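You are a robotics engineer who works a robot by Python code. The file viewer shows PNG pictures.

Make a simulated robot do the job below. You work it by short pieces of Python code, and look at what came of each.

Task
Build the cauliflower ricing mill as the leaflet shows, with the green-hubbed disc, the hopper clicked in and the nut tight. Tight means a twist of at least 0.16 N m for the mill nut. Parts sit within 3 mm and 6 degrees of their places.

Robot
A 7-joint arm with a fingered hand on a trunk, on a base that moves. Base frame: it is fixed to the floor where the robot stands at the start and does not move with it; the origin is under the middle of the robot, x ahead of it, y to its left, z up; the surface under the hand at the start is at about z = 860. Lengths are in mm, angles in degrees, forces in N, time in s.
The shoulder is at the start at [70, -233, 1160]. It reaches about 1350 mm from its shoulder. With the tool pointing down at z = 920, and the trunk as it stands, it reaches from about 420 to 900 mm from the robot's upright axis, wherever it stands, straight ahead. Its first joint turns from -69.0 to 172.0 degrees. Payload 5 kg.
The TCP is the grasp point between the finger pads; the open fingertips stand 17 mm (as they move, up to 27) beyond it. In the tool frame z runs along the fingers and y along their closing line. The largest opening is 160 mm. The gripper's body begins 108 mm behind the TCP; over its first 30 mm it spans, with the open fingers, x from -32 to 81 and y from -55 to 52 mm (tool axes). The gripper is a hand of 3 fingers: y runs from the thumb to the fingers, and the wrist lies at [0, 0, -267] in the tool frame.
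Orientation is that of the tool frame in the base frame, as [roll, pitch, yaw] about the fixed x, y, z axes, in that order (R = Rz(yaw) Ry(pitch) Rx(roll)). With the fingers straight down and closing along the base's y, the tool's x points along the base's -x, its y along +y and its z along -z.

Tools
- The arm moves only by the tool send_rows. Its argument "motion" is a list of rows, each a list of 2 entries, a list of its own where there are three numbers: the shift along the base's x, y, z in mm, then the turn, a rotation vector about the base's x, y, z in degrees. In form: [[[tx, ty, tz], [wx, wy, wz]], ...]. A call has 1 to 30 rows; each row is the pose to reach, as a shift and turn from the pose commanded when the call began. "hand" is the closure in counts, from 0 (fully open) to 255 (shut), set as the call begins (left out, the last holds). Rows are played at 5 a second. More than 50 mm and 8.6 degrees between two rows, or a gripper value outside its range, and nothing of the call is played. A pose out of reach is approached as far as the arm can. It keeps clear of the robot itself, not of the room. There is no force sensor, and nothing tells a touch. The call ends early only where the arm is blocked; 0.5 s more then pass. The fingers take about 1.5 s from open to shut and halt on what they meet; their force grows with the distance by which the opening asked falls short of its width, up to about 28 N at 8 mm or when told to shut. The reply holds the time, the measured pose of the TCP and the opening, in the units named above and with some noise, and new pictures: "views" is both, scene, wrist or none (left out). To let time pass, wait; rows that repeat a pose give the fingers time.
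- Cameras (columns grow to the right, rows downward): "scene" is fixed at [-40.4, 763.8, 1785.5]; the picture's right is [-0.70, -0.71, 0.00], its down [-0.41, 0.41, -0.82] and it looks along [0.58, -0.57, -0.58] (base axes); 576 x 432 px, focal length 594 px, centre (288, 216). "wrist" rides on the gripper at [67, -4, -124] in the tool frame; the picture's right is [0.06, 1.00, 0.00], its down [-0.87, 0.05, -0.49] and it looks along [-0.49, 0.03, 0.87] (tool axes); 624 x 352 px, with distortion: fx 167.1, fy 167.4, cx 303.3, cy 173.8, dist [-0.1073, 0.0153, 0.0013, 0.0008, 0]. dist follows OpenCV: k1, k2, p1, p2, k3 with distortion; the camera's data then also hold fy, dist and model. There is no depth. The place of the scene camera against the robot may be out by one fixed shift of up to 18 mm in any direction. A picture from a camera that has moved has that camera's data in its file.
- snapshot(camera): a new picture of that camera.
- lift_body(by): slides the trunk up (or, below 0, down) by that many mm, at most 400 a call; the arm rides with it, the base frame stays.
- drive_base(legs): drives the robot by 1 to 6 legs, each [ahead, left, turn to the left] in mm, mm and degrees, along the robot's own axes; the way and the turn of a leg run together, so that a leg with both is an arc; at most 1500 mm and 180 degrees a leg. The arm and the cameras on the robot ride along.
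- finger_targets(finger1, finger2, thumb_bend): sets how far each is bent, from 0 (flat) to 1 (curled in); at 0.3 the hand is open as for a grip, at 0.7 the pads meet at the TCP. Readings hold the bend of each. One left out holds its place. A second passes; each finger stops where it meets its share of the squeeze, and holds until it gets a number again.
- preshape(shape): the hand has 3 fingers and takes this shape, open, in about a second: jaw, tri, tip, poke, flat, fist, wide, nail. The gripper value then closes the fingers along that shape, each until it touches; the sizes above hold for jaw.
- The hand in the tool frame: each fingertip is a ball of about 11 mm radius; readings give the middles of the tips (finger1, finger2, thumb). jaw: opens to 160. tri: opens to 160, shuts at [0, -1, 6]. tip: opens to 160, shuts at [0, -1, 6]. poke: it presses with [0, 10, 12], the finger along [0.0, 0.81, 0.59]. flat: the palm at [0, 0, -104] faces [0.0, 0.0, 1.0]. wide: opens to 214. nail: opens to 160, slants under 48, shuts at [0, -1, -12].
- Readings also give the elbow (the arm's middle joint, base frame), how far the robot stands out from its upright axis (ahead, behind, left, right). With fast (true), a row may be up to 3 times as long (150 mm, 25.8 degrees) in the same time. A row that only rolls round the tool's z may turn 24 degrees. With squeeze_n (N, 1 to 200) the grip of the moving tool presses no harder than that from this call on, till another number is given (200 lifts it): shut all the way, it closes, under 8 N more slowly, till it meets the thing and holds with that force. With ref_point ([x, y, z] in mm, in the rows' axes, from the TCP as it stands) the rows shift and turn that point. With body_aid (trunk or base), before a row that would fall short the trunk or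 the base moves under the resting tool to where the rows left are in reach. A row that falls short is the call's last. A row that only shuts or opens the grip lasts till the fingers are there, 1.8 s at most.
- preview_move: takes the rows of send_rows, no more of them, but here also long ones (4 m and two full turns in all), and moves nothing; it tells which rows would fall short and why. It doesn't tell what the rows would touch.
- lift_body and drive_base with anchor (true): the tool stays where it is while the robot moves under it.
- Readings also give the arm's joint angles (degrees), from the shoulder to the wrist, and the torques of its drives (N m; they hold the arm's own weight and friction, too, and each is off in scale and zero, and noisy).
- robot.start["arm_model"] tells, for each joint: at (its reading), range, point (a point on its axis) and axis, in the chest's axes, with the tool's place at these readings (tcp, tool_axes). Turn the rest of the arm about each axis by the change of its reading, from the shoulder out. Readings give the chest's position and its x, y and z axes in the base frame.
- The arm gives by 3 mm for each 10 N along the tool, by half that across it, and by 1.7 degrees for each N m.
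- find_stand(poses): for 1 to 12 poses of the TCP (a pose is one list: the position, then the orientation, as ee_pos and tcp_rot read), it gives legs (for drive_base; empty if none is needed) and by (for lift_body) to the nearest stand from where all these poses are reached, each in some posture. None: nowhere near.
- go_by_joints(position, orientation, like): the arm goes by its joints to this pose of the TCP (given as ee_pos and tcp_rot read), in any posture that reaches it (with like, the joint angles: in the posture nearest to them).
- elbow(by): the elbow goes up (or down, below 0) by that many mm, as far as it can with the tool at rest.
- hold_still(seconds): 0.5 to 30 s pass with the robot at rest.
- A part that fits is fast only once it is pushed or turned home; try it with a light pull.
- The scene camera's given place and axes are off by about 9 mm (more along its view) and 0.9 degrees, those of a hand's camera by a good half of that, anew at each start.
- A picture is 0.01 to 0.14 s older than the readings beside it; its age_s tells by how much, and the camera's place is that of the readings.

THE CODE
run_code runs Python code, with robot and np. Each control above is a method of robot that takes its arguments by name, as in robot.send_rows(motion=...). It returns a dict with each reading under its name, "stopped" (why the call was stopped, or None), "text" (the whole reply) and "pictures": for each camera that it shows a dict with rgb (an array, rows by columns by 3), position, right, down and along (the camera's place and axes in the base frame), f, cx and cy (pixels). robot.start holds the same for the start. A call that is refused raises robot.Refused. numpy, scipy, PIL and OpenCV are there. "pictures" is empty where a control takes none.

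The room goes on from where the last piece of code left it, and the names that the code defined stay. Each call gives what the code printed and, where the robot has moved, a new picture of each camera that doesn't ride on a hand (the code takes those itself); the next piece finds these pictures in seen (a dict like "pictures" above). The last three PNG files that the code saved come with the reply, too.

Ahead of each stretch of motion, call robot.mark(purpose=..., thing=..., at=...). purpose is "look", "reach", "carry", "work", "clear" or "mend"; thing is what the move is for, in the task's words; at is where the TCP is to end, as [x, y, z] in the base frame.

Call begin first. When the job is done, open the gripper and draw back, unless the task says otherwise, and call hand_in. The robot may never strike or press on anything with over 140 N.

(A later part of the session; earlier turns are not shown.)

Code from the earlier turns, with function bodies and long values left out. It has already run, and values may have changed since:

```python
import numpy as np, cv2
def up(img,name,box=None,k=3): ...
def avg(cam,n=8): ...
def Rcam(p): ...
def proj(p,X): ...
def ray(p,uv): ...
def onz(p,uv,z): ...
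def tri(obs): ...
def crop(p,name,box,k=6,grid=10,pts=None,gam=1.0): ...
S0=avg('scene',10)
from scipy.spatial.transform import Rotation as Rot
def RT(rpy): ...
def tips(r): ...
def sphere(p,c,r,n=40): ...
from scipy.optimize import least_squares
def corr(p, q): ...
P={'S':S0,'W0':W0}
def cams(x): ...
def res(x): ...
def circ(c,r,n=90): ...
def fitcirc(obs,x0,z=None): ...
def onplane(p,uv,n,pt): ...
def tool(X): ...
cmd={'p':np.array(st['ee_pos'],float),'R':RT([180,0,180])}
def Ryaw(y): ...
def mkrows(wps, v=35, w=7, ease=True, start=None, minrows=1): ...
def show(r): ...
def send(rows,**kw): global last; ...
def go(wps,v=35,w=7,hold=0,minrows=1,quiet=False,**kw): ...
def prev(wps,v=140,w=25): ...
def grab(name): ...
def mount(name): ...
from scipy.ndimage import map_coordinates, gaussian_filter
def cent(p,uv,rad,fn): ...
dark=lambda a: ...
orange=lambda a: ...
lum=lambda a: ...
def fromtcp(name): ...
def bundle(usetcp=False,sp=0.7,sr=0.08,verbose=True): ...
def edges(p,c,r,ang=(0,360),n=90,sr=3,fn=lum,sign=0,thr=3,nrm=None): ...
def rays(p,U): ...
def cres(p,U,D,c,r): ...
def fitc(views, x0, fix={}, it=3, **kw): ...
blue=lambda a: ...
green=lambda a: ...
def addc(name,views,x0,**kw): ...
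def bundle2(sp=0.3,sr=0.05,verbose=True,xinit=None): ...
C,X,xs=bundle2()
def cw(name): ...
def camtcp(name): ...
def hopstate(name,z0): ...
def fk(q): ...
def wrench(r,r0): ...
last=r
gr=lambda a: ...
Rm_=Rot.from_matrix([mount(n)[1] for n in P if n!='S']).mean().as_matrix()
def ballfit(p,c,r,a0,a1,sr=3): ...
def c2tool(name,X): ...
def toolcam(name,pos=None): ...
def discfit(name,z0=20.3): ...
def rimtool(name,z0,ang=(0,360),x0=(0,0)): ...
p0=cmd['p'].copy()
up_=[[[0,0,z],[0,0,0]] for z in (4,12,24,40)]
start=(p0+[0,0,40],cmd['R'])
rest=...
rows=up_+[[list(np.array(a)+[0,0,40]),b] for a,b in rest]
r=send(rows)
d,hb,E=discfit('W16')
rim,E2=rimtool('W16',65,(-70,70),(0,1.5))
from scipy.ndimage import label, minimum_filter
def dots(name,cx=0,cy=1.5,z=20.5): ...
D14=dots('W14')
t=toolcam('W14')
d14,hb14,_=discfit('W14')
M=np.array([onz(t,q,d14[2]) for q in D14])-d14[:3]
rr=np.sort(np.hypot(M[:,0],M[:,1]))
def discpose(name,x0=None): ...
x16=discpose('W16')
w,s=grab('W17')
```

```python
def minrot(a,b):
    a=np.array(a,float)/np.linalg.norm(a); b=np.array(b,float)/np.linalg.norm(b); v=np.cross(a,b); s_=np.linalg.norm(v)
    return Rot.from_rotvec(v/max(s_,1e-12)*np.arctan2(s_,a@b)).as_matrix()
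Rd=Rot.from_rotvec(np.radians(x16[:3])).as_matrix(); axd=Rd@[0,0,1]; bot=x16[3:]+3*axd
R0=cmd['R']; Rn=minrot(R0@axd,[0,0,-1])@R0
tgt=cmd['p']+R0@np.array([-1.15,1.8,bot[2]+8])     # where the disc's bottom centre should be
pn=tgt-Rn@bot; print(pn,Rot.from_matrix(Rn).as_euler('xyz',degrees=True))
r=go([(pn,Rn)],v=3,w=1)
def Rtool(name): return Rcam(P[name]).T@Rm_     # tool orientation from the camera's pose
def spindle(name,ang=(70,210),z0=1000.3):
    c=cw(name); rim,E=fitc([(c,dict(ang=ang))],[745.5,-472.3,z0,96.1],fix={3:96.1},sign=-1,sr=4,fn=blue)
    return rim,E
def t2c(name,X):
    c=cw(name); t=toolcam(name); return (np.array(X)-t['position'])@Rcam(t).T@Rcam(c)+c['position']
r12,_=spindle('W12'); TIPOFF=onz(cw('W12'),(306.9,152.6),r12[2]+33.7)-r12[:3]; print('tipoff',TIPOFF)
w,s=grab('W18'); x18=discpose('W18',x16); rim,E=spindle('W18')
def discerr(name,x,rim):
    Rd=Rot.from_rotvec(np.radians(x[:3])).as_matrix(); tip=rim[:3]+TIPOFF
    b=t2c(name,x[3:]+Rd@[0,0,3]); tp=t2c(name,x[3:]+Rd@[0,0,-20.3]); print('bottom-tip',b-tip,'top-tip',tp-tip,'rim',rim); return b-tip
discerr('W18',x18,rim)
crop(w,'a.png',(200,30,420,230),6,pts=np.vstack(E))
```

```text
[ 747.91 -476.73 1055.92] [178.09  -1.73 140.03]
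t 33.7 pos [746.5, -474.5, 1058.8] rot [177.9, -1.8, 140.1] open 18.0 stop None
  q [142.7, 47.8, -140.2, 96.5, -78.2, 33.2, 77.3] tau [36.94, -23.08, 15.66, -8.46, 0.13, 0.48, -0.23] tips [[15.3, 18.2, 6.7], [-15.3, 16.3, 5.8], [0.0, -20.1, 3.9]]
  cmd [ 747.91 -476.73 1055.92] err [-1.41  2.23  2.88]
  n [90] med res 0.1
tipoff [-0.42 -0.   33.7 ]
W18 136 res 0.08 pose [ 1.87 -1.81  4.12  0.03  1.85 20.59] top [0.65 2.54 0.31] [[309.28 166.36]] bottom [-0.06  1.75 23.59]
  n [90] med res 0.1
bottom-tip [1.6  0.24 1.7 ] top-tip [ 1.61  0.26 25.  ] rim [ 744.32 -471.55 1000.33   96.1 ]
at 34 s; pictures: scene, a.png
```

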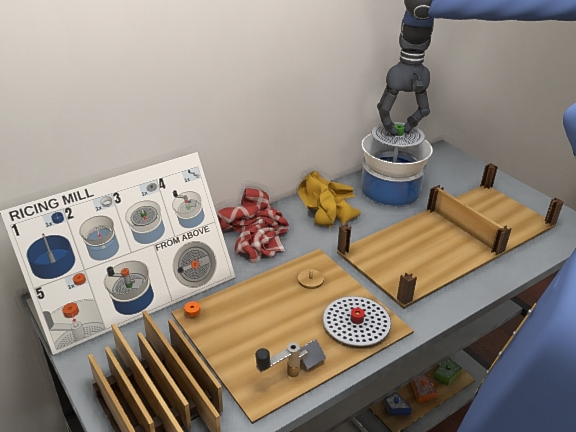

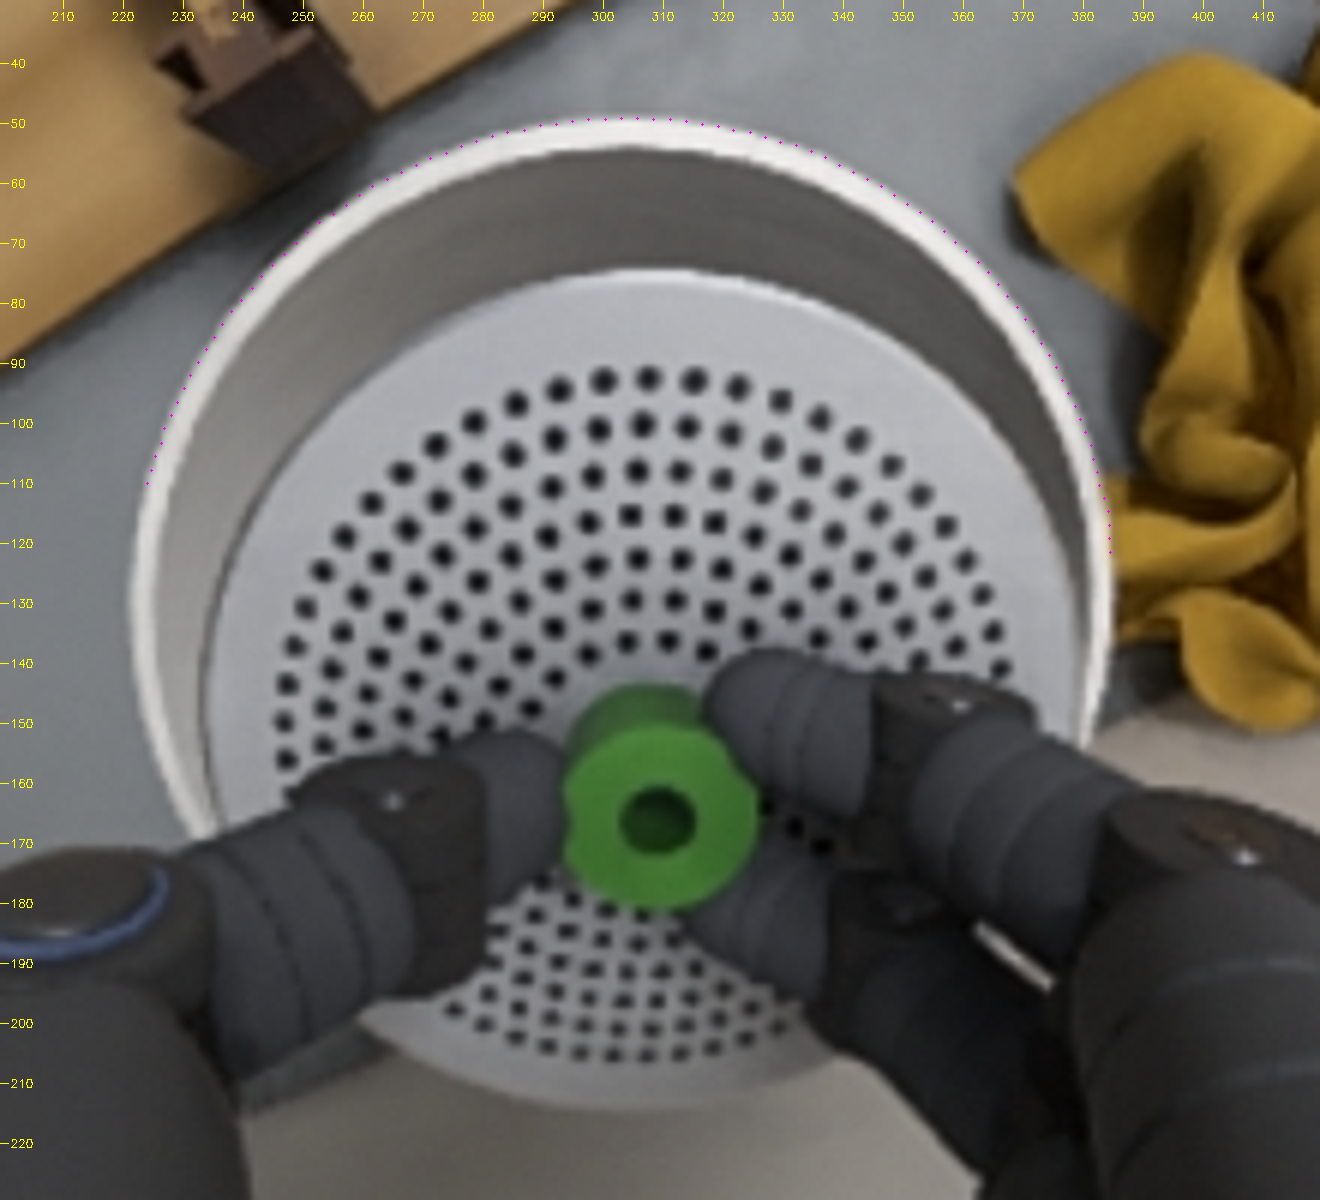

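```python
rfree=last
r=send([[[-1.5,-0.25,z],[0,0,0]] for z in (-0.3,-2,-6,-10)]); show(r); print(wrench(r,rfree))
w,s=grab('W19'); x19=discpose('W19',x18); rim,E=spindle('W19'); e=discerr('W19',x19,rim)
crop(w,'a.png',(200,30,420,230),6,pts=np.vstack(E))
```

```text
t 34.8 pos [746.6, -477.0, 1048.8] rot [178.0, -1.8, 139.9] open 18.1 stop None
  q [142.3, 48.2, -140.7, 97.1, -77.2, 32.6, 77.8] tau [37.39, -22.22, 15.1, -8.23, -0.02, 0.01, -0.24] tips [[15.2, 18.1, 5.9], [-15.3, 16.3, 5.8], [0.0, -20.1, 3.9]]
[-1.62 -0.84 -0.78 -0.13 -0.73 -0.02]
W19 137 res 0.09 pose [ 1.82 -1.17  4.12  0.24  1.88 20.42] top [0.63 2.54 0.13] [[309.29 166.48]] bottom [ 0.18  1.78 23.42]
  n [90] med res 0.1
bottom-tip [ 0.2  -1.39 -8.32] top-tip [ 0.36 -1.6  14.98] rim [ 745.28 -472.85  999.63   96.1 ]
at 35 s; pictures: scene, a.png
```

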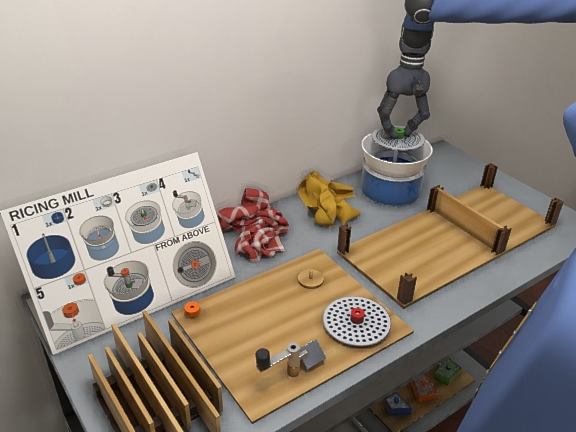

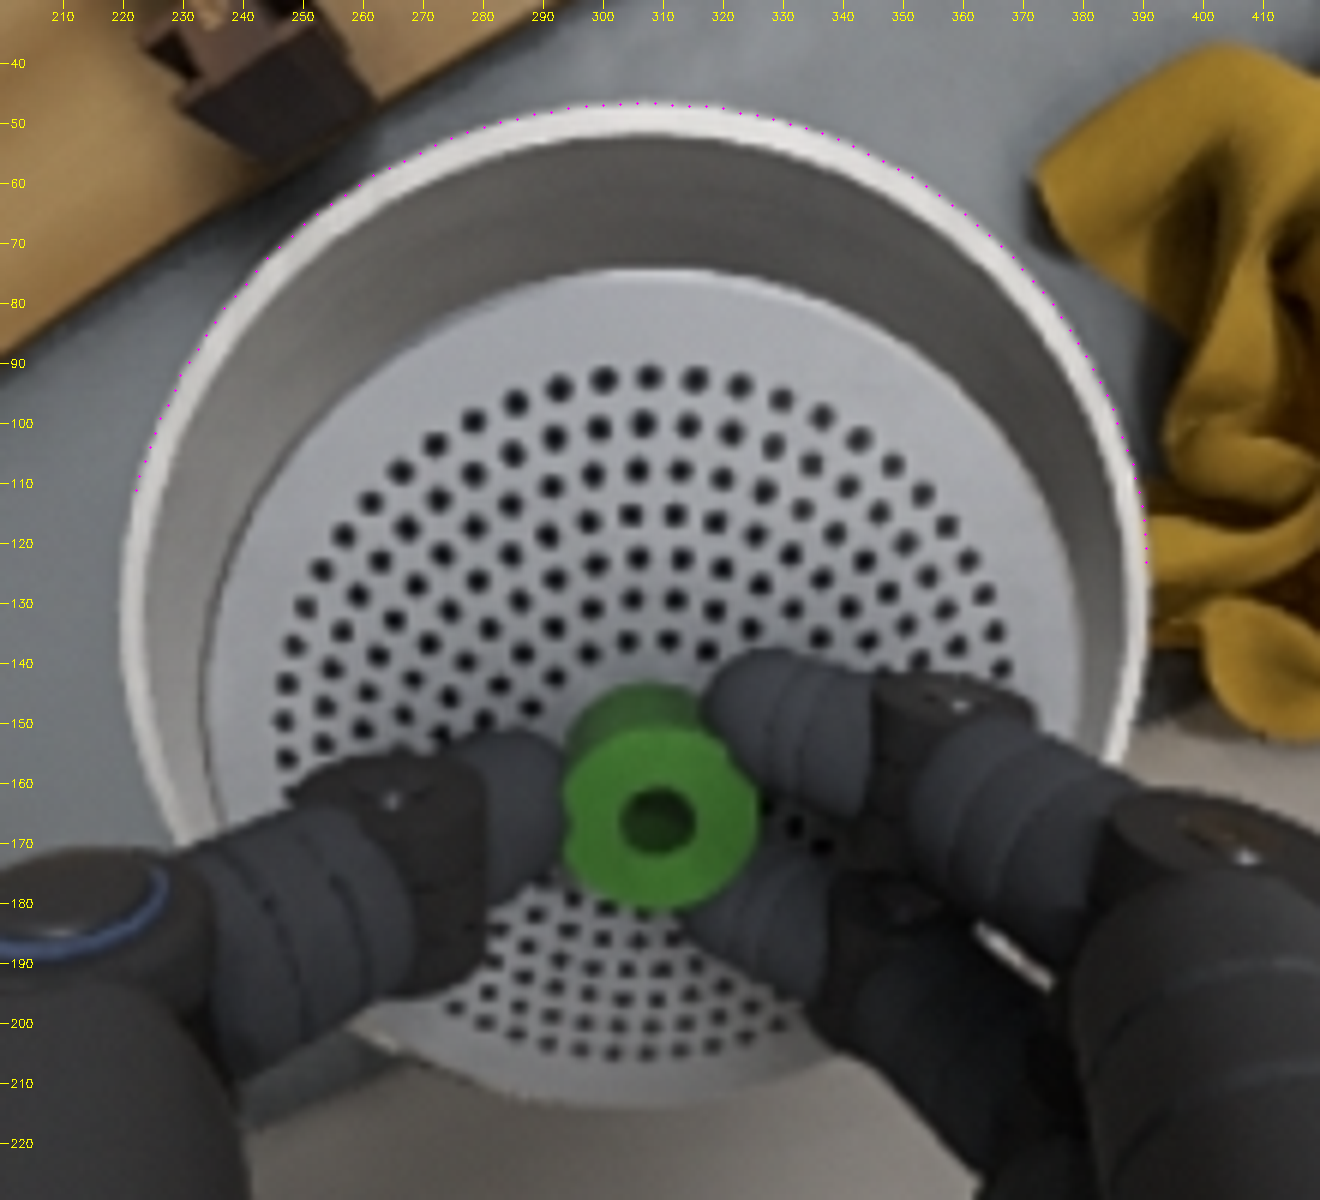

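```python
r=send([[[-0.3,1.2,z],[0,0,0]] for z in (-1.5,-4,-7,-11,-15)]); show(r); print(wrench(r,rfree))
w,s=grab('W20'); x20=discpose('W20',x19); rim,E=spindle('W20'); e=discerr('W20',x20,rim)
crop(w,'a.png',(200,30,420,230),6,pts=np.vstack(E))
```

```text
t 36.2 pos [745.0, -472.8, 1032.9] rot [178.0, -1.8, 140.0] open 18.1 stop None
  q [141.2, 48.7, -140.4, 97.9, -76.4, 31.4, 78.7] tau [36.51, -21.88, 15.46, -8.22, 0.32, 0.12, -0.22] tips [[15.2, 18.1, 5.9], [-15.3, 16.3, 5.8], [0.0, -20.1, 3.9]]
[-0.85 -0.33 -1.53  0.04 -0.7  -0.04]
W20 137 res 0.08 pose [ 1.89 -1.07  4.24  0.25  1.73 20.44] top [0.61 2.41 0.16] [[309.14 166.48]] bottom [ 0.2   1.63 23.44]
  n [90] med res 0.1
bottom-tip [  0.32   0.61 -23.81] top-tip [ 0.57  0.4  -0.51] rim [ 744.54 -472.23 1000.25   96.1 ]
at 36 s; pictures: scene, a.png
```

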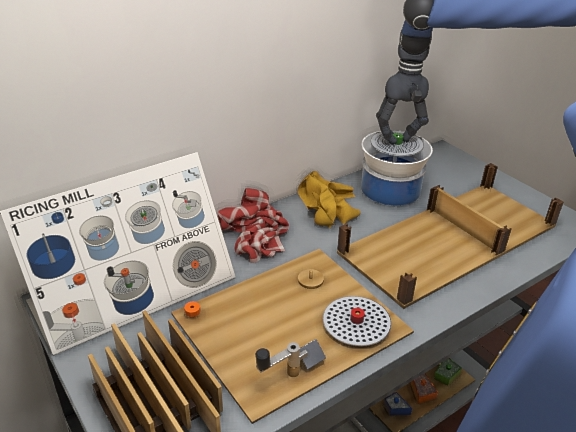

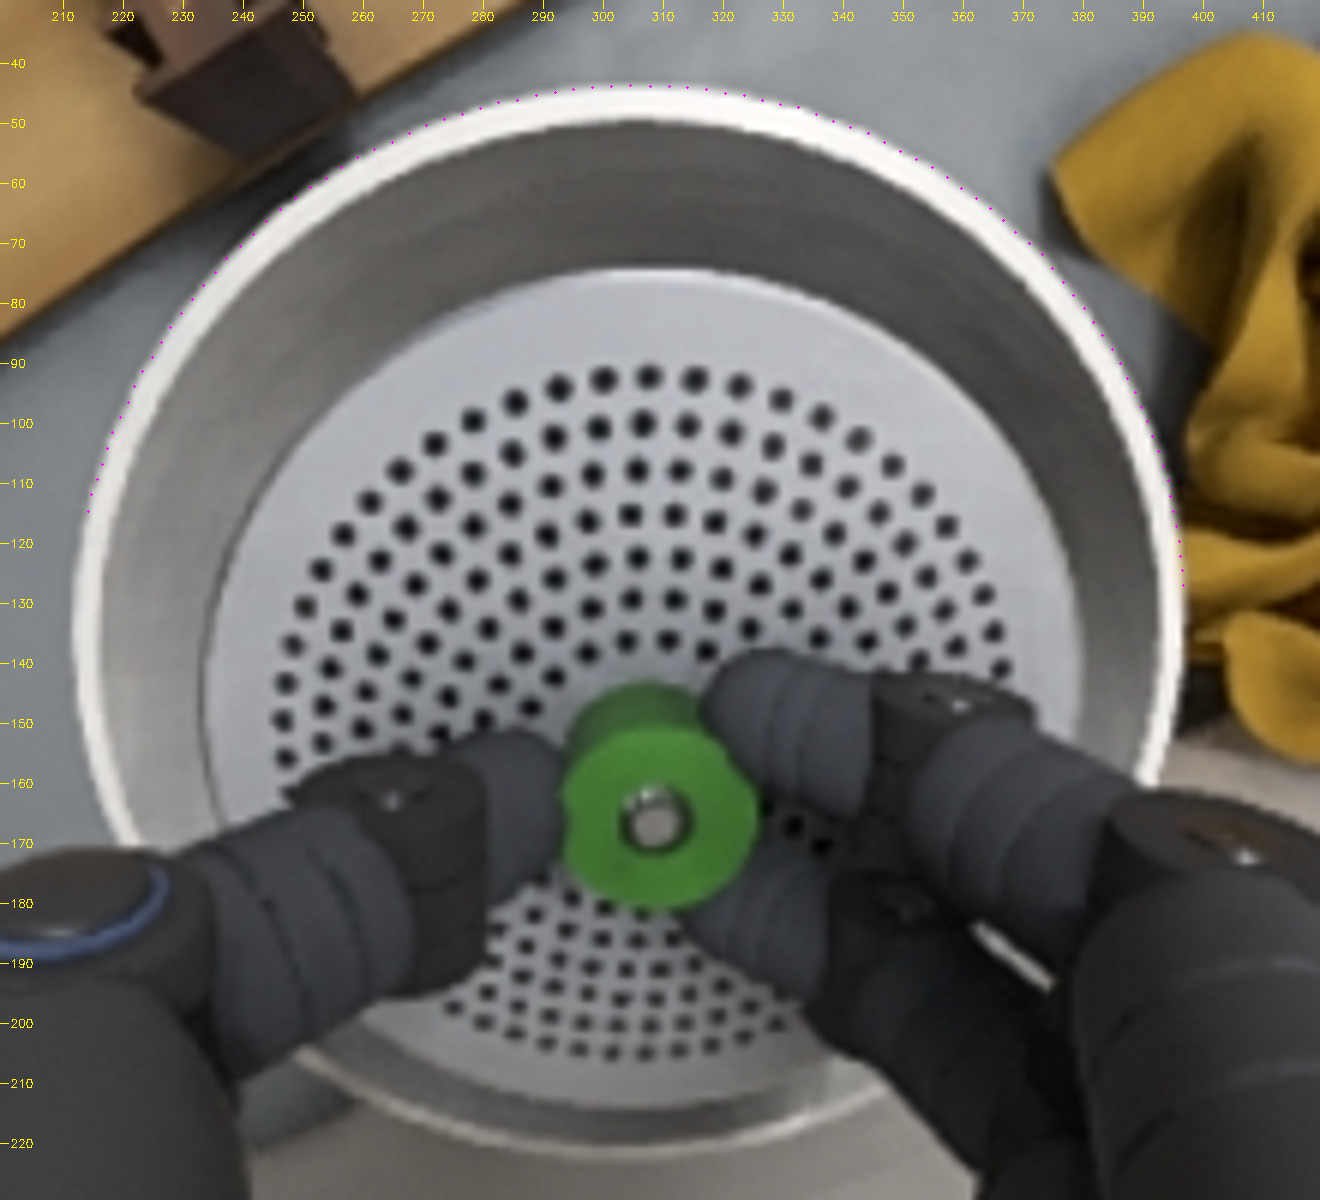

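```python
r=send([[[-0.3,-0.4,z],[0,0,0]] for z in (-6,-16,-28,-40,-51,-58,-62,-65,-66.5)]); show(r); print(wrench(r,rfree))
w,s=grab('W21'); x21=discpose('W21',x20); rim,E=spindle('W21'); e=discerr('W21',x21,rim)
crop(w,'a.png',(140,0,480,290),4,pts=np.vstack(E))
crop(s,'b.png',(345,90,455,215),8)
```

```text
t 38.5 pos [744.6, -473.8, 971.6] rot [178.2, -1.6, 140.0] open 18.3 stop None
  q [136.3, 50.9, -139.3, 99.9, -73.4, 26.5, 80.9] tau [30.84, -20.48, 12.24, -3.88, 0.47, 0.65, -0.24] tips [[15.2, 18.1, 5.9], [-15.3, 16.3, 5.8], [0.0, -20.1, 3.9]]
[ -5.37   3.2  -11.12  -0.21  -1.79  -0.05]
W21 125 res 0.08 pose [ 1.65 -1.6   4.36  0.07  1.77 20.21] top [ 0.62  2.38 -0.08] [[309.11 166.59]] bottom [-0.01  1.68 23.2 ]
  n [90] med res 0.1
bottom-tip [ -0.1    0.22 -86.11] top-tip [ -0.11   0.22 -62.81] rim [ 744.14 -471.48 1000.61   96.1 ]
at 38 s; pictures: scene, a.png, b.png
```

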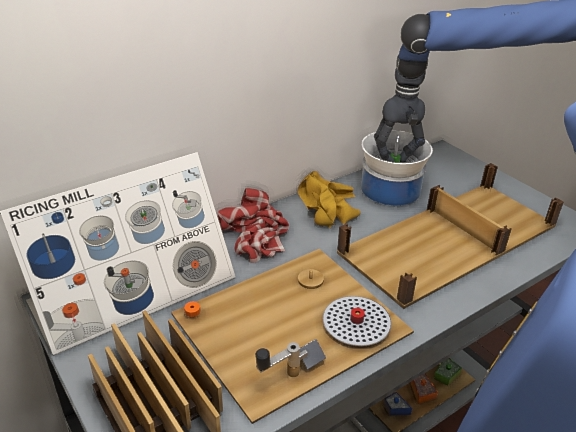

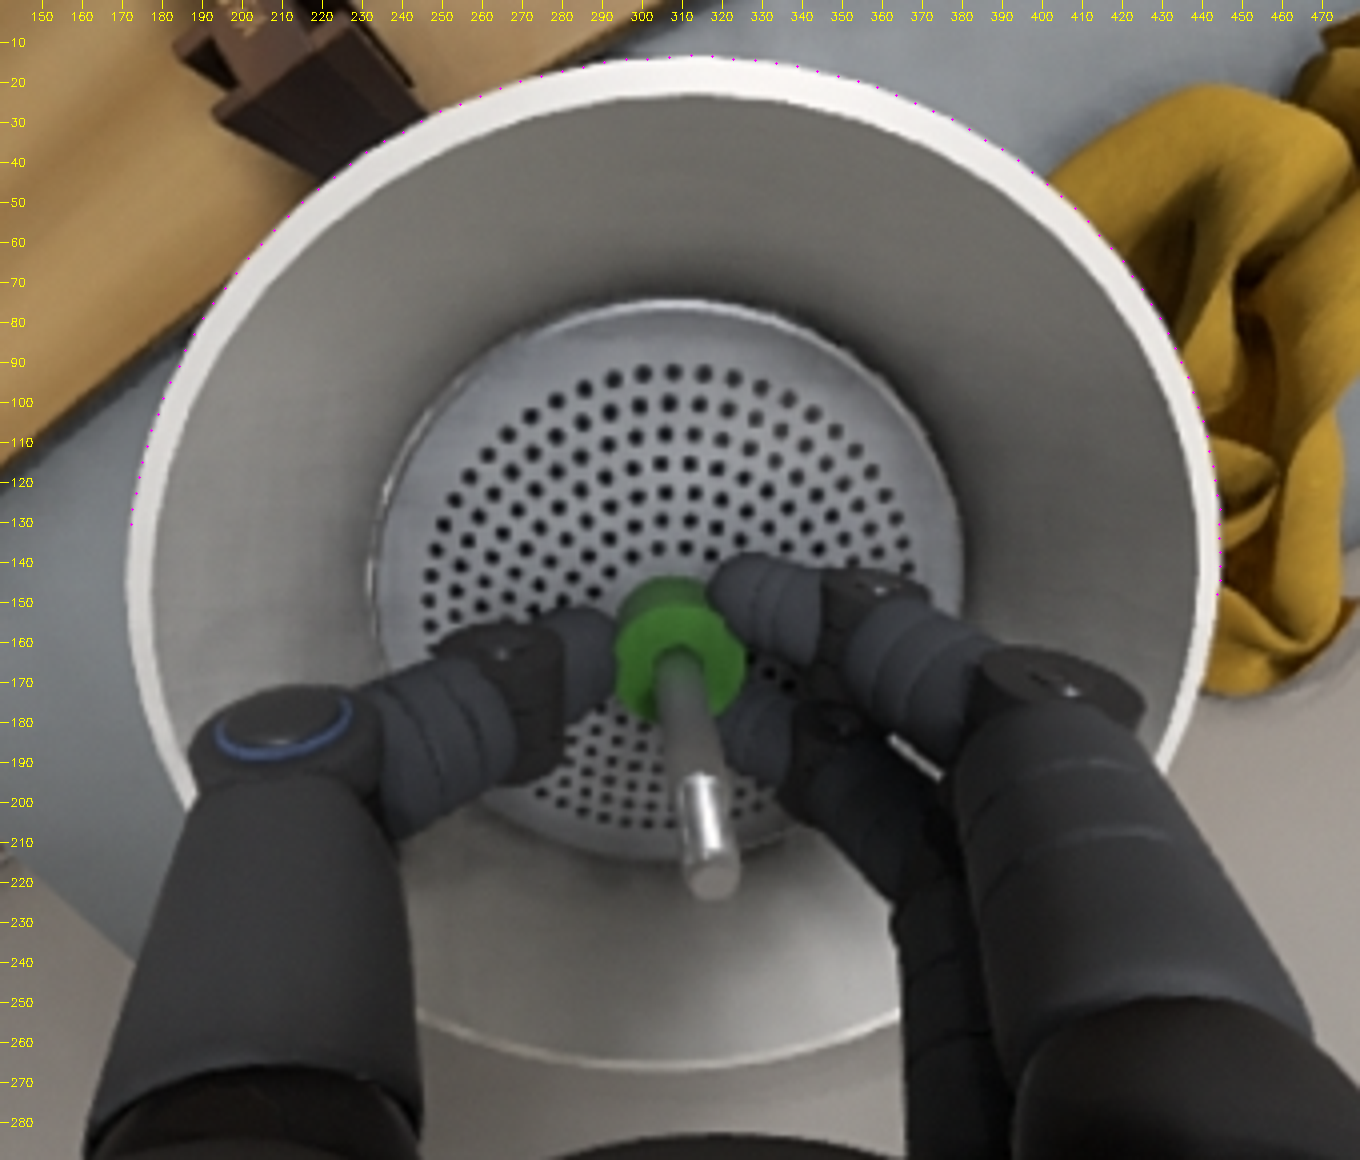

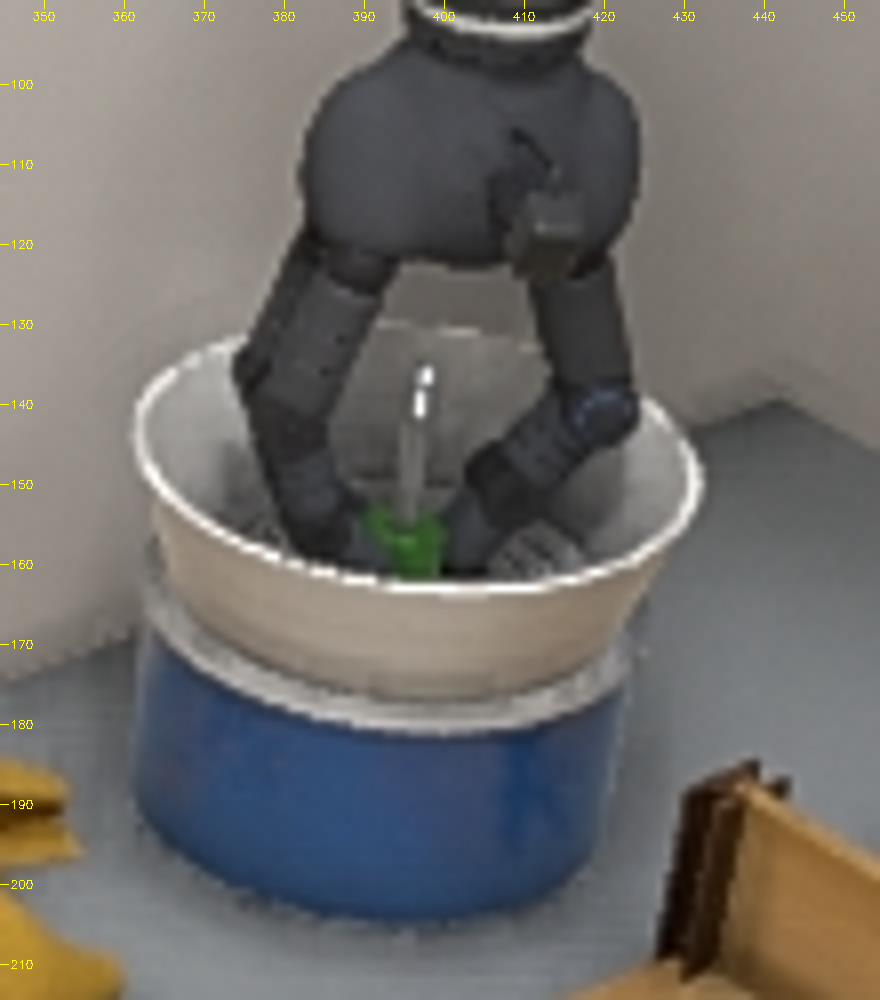

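```python
S_=C['S']; c1=C['W1']; c2=C['W2']
x,E=fitc([(c1,dict(ang=(100,400))),(c2,dict(ang=(0,360))),(S_,dict(sr=1.2))],[471,204,938.8,12.5],sign=-1,sr=2.5,fn=blue); print('hub top',x); CH=x
xh,E2=fitc([(c1,{}),(c2,{}),(S_,dict(sr=1.2))],[471,204,x[2],5.3],fix={2:x[2]},sign=1,sr=2,fn=lum); print('hole',xh)
print('knob top',tri([(S_,(262.3,353.3)),(c1,(295.5,-5))]))
print('hub bottom',onplane(S_,(292.6,366.8),[0.67,-0.74,0],x[:3]-12.5*np.array([0.67,-0.74,0])))
print('arm edge',[onz(c1,u,z) for z in (930,934) for u in [(252,43),(290,20.5),(246,29),(282,8)]])
crop(S0,'a.png',(245,330,335,385),14,pts=E[2])
crop(P['W4'],'b.png',(200,0,330,70),9)
crop(P['W2'],'c.png',(150,0,270,100),9,pts=E[1])
```

```text
n [87, 48, 90] med res 0.2
hub top [470.86 204.05 938.32  11.73]
  n [90, 53, 90] med res 0.1
hole [471.05 203.75 938.32   5.12]
knob top (array([483.32, 269.29, 961.37]), [array([ 0., -0.]), array([0.1, 0. ])])
hub bottom [461.28 212.2  896.9 ]
arm edge [array([478.55, 211.68, 930.  ]), array([487.44, 257.38, 930.  ]), array([464.29, 215.68, 930.  ]), array([473.34, 257.88, 930.  ]), array([479.8 , 212.02, 934.  ]), array([488.52, 256.88, 934.  ]), array([465.81, 215.94, 934.  ]), array([474.69, 257.37, 934.  ])]
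at 38 s; pictures: a.png, b.png, c.png
```

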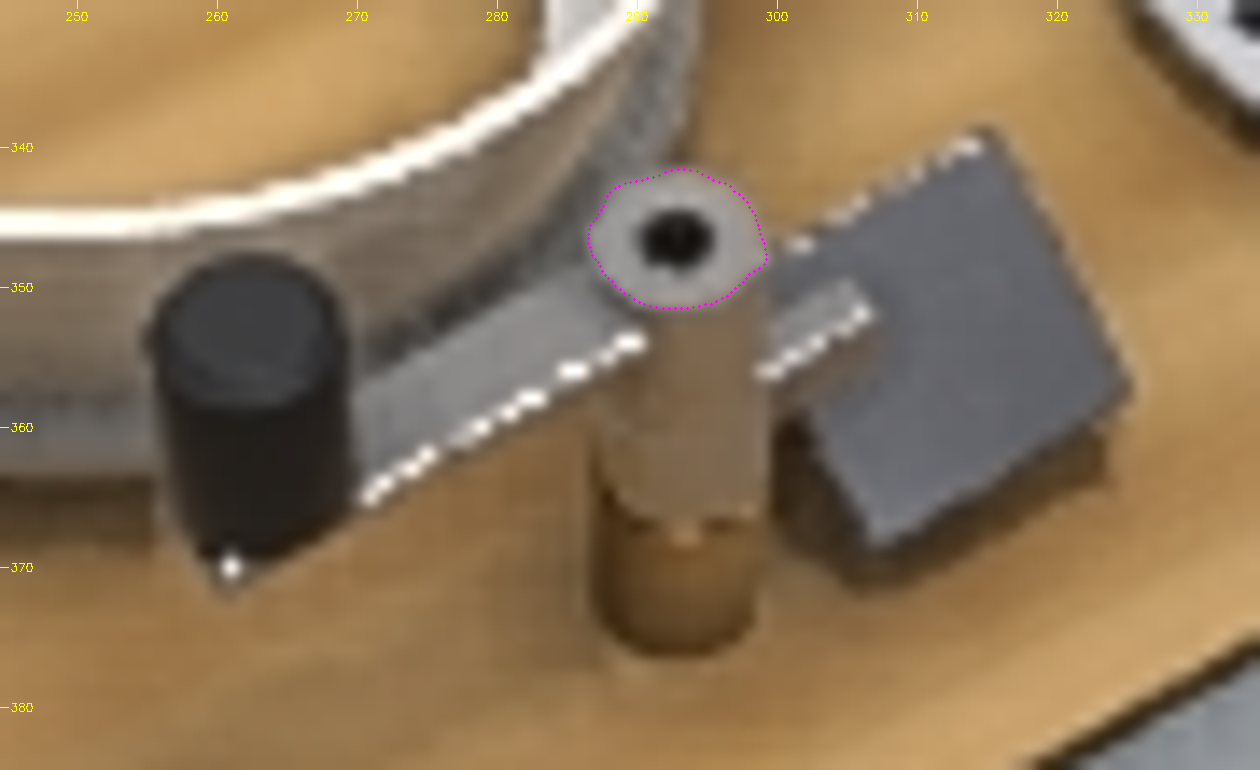

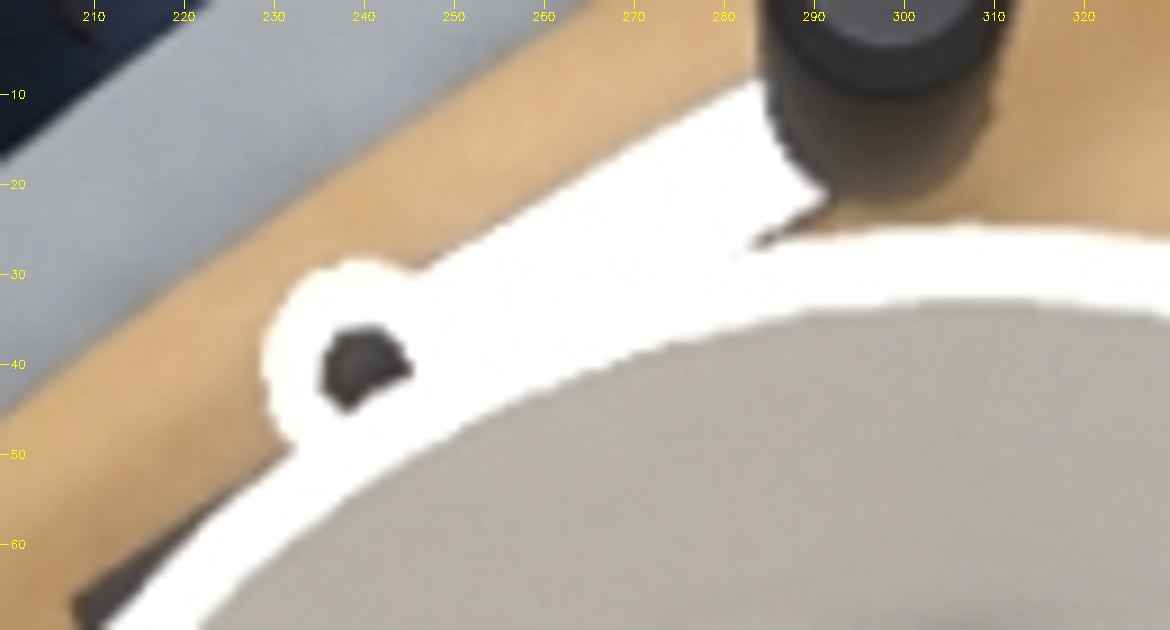

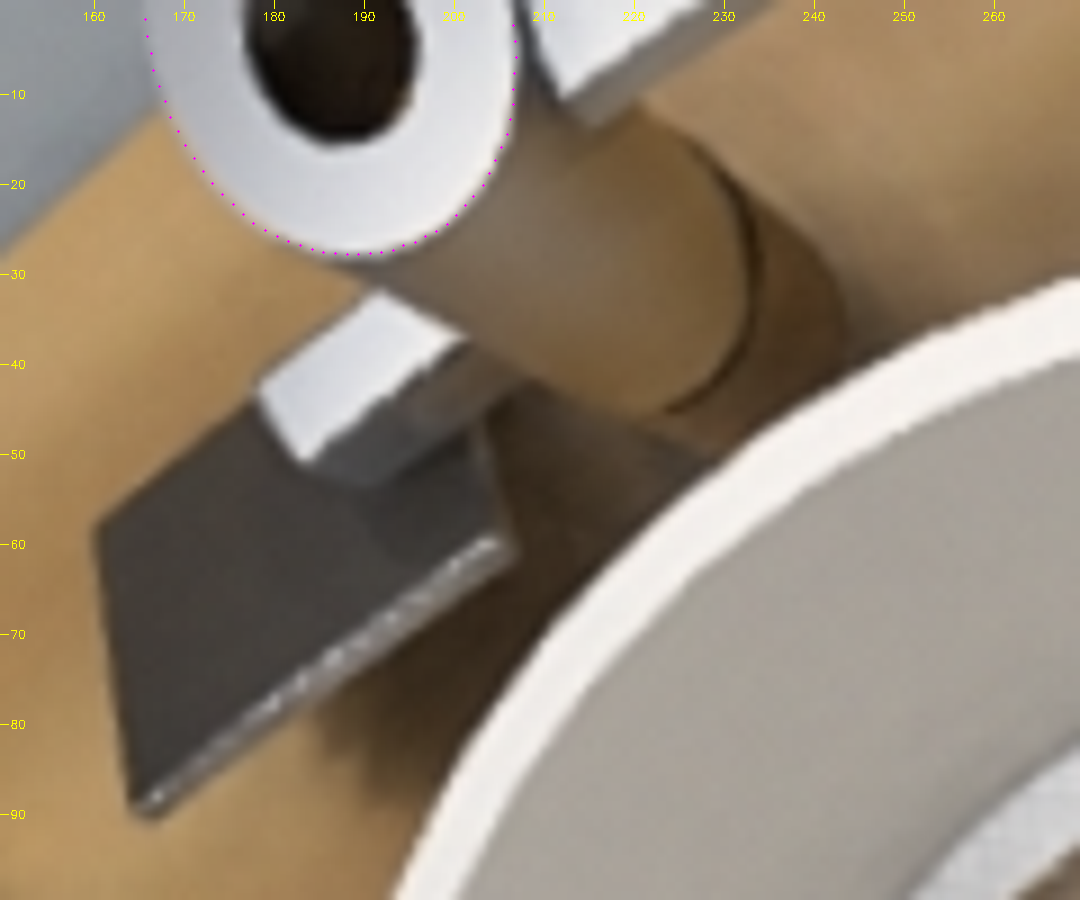

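```python
robot.mark(purpose='clear',thing='green-hubbed disc',at=[746,-475,1065])
p0=cmd['p'].copy(); R0=cmd['R']
Rl=Ryaw(140); wv=np.degrees(Rot.from_matrix(Rl@R0.T).as_rotvec())
rows=[[[0,0,z],list(wv*f)] for z,f in ((2,0),(4,0),(10,0),(26,.2),(50,.5),(76,.8),(96,1))]
r=send(rows,hand=175); show(r)
w,s=grab('W22')
robot.mark(purpose='reach',thing='crank',at=[474,202,938])
wps=[((700,-360,1085),Ryaw(160)),((540,40,1060),Ryaw(250)),((478,192,1015),Ryaw(275)),((474.2,202.3,980),Ryaw(277))]
prev(wps)
r=go(wps,v=42,w=8)
w2,s=grab('W23')
crop(w,'a.png',(200,30,420,230),6)
crop(w2,'b.png',(200,50,420,250),6)
```

```text
t 40.3 pos [743.6, -473.8, 1063.2] rot [179.8, -0.1, 140.1] open 50.2 stop None
  q [142.2, 47.5, -139.1, 97.2, -79.8, 31.2, 77.8] tau [36.48, -22.09, 14.99, -8.41, 0.01, 0.34, -0.2] tips [[14.7, 35.9, 6.4], [-14.7, 36.1, 5.5], [0.2, -36.8, 4.4]]
every row is in reach
fingertips at the last pose, as now bent (base frame): [[439.0, 185.0, 976.0], [436.0, 215.0, 976.0], [510.0, 209.0, 977.0]]
t 45.7 pos [473.7, 202.6, 981.9] rot [-180.0, -0.1, -83.0] open 50.1 stop None
  q [134.4, -0.9, -107.6, 119.6, -51.5, 29.6, 26.8] tau [33.56, 13.3, 11.28, -8.98, 0.0, 0.27, -0.25] tips [[14.7, 35.9, 6.4], [-14.7, 36.1, 5.5], [0.2, -36.8, 4.4]]
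  cmd [474.2 202.3 980. ] err [-0.5  0.3  1.9]
at 46 s; pictures: scene, a.png, b.png
```

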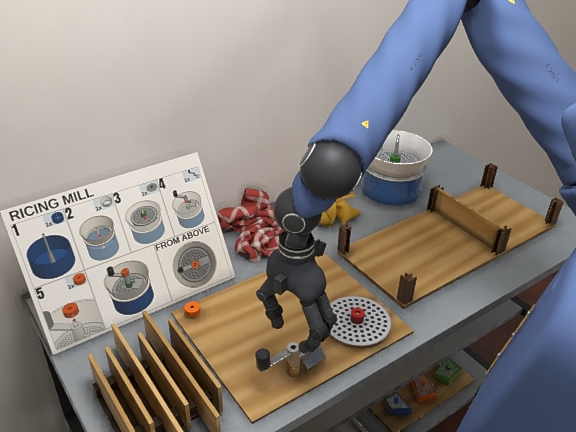

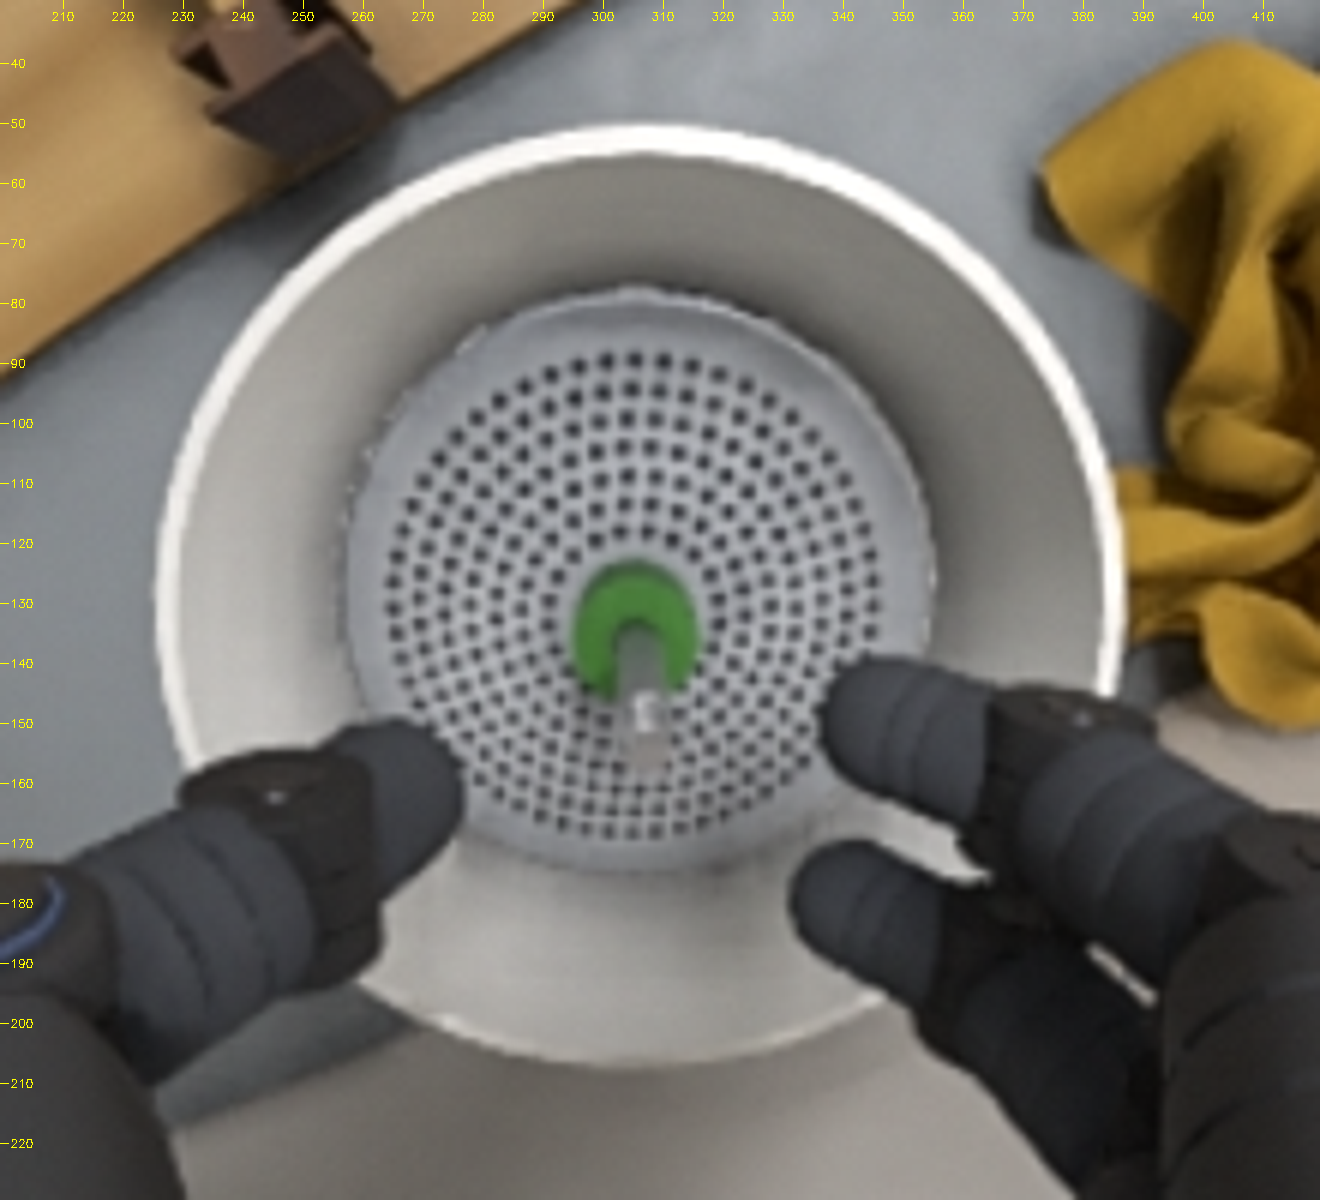

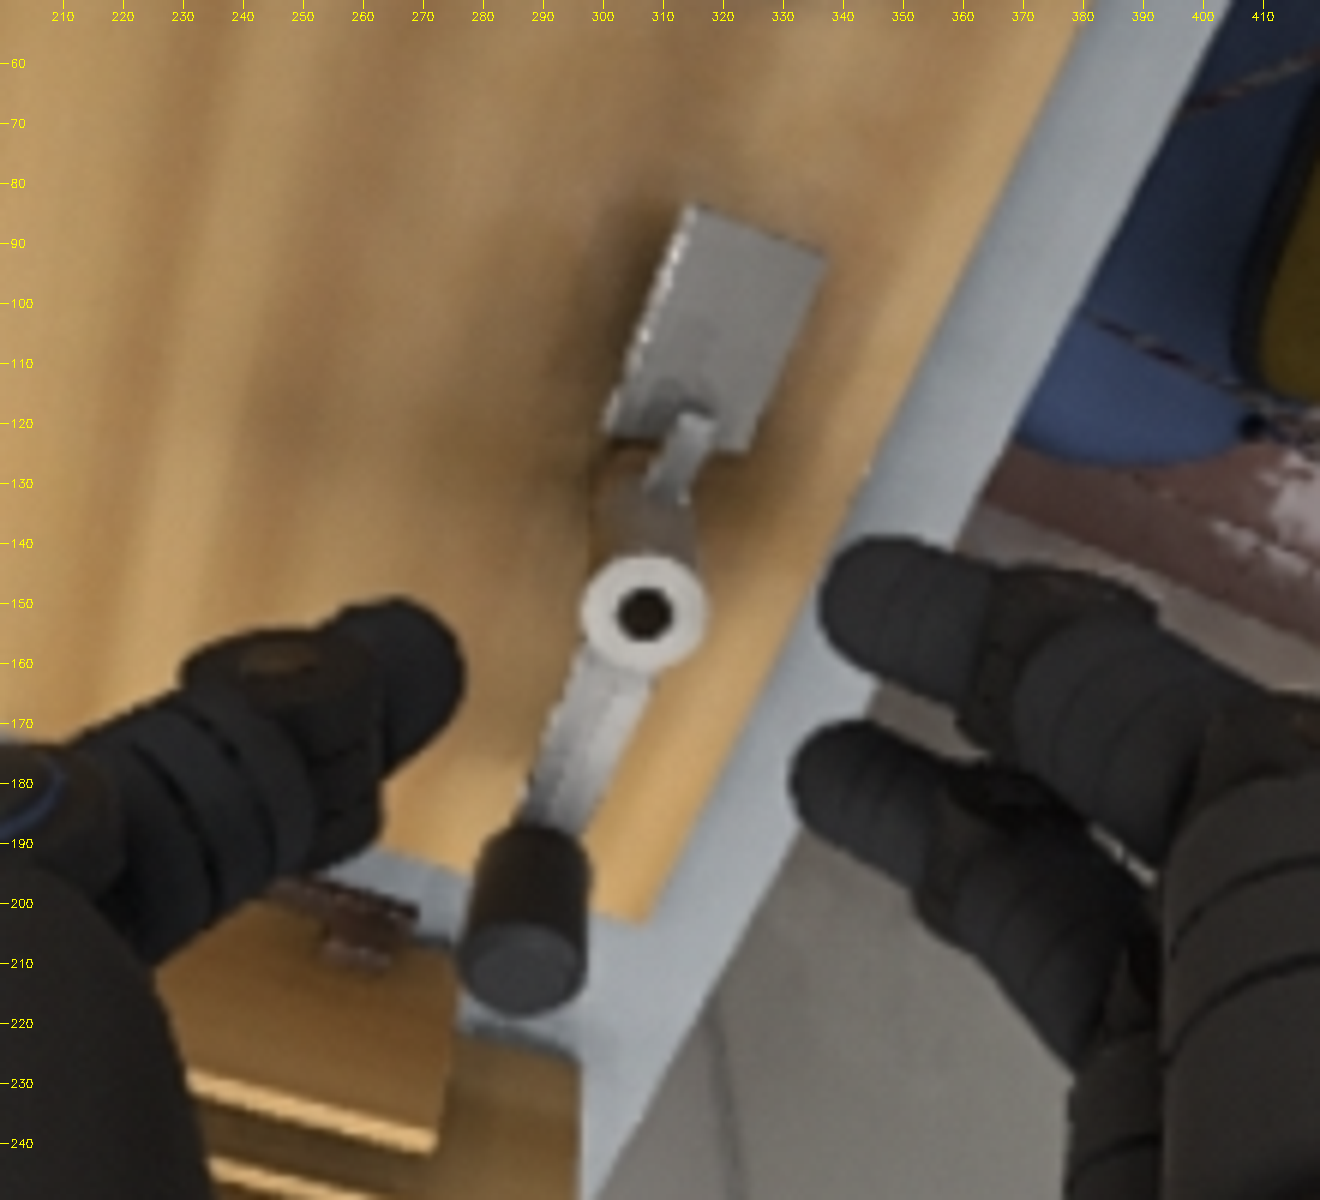

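```python
c=cw('W23'); t=toolcam('W23')
x,E=fitc([(c,{})],[471,204,938.3,11.7],fix={2:938.3},sign=-1,sr=2.5,fn=blue); print('hub',x)
xh,E2=fitc([(c,{})],[471,204,938.3,5.1],fix={2:938.3},sign=1,sr=2,fn=lum); print('hole',xh)
print('tool',c2tool('W23',xh[:3]),camtcp('W23'))
print('knob',tri([(C['S'],(262.3,353.3)),(C['W1'],(295.5,-5)),(c,(286.8,211))]))
print('bl',tri([(C['S'],(315,338.7)),(C['W1'],(214,86)),(c,(315.3,83.5))]),tri([(C['S'],(325.5,357.5)),(C['W1'],(207.8,66)),(c,(337.2,92.3))]))
# disc seat check from W22
x22=discpose('W22',np.array([0,0,4.3,0,1.5,115.])); rim,E=spindle('W22'); discerr('W22',x22,rim)
```

```text
n [90] med res 0.1
hub [470.99 200.66 938.3   11.3 ]
  n [90] med res 0.09
hole [470.88 200.81 938.3    5.07]
tool [-3.47  2.1  43.62] [473.86 199.47 980.12]
knob (array([483.  , 269.01, 960.65]), [array([0.3, 0.3]), array([-0.4,  0.3]), array([-0.6,  0.5])])
bl (array([474.67, 133.87, 903.86]), [array([0.9, 0.2]), array([-0.2,  0.9]), array([-1.1,  1.7])]) (array([442.59, 137.42, 878.71]), [array([0.5, 0. ]), array([-0.1,  0.6]), array([-0.4,  1. ])])
W22 68 res 0.07 pose [  0.7   -0.43   4.62  -0.13   1.22 110.62] top [ 0.02  1.48 90.32] [[305.74 136.59]] bottom [ -0.15   1.18 113.62]
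  n [90] med res 0.1
bottom-tip [ -0.91   0.27 -85.44] top-tip [ -0.83   0.45 -62.15] rim [ 746.14 -471.88 1000.78   96.1 ]
at 46 s; pictures: none, as the robot has not moved
```

```python
r=go([(cmd['p']+[0,2.7,-20],cmd['R']),(cmd['p']+[0,2.7,-45],cmd['R'])],v=18)
rfree=r; w,s=grab('W24'); t=toolcam('W24')
x,E=fitc([(t,{})],[0,2,-1,11.5],fix={3:11.4},sign=-1,sr=3,fn=blue); print('hub',x)
xh,E2=fitc([(t,{})],[0,2,-1,5.1],fix={2:-1},sign=1,sr=3,fn=lum); print('hole',xh)
crop(w,'a.png',(200,50,420,260),6,pts=np.vstack(E+E2))
```

```text
t 46.9 pos [473.7, 207.6, 938.1] rot [-180.0, -0.1, -83.0] open 50.1 stop None
  q [131.4, -2.9, -109.8, 119.9, -50.6, 25.4, 27.5] tau [35.03, 13.35, 10.91, -7.01, 0.08, 0.24, -0.21] tips [[14.7, 35.9, 6.4], [-14.7, 36.1, 5.5], [0.2, -36.8, 4.4]]
  cmd [474.2 205.  935. ] err [-0.5  2.6  3.1]
  n [90] med res 0.19
hub [ 0.35  3.07  0.01 11.4 ]
  n [90] med res 0.09
hole [ 0.92  3.   -1.    5.11]
at 47 s; pictures: scene, a.png
```

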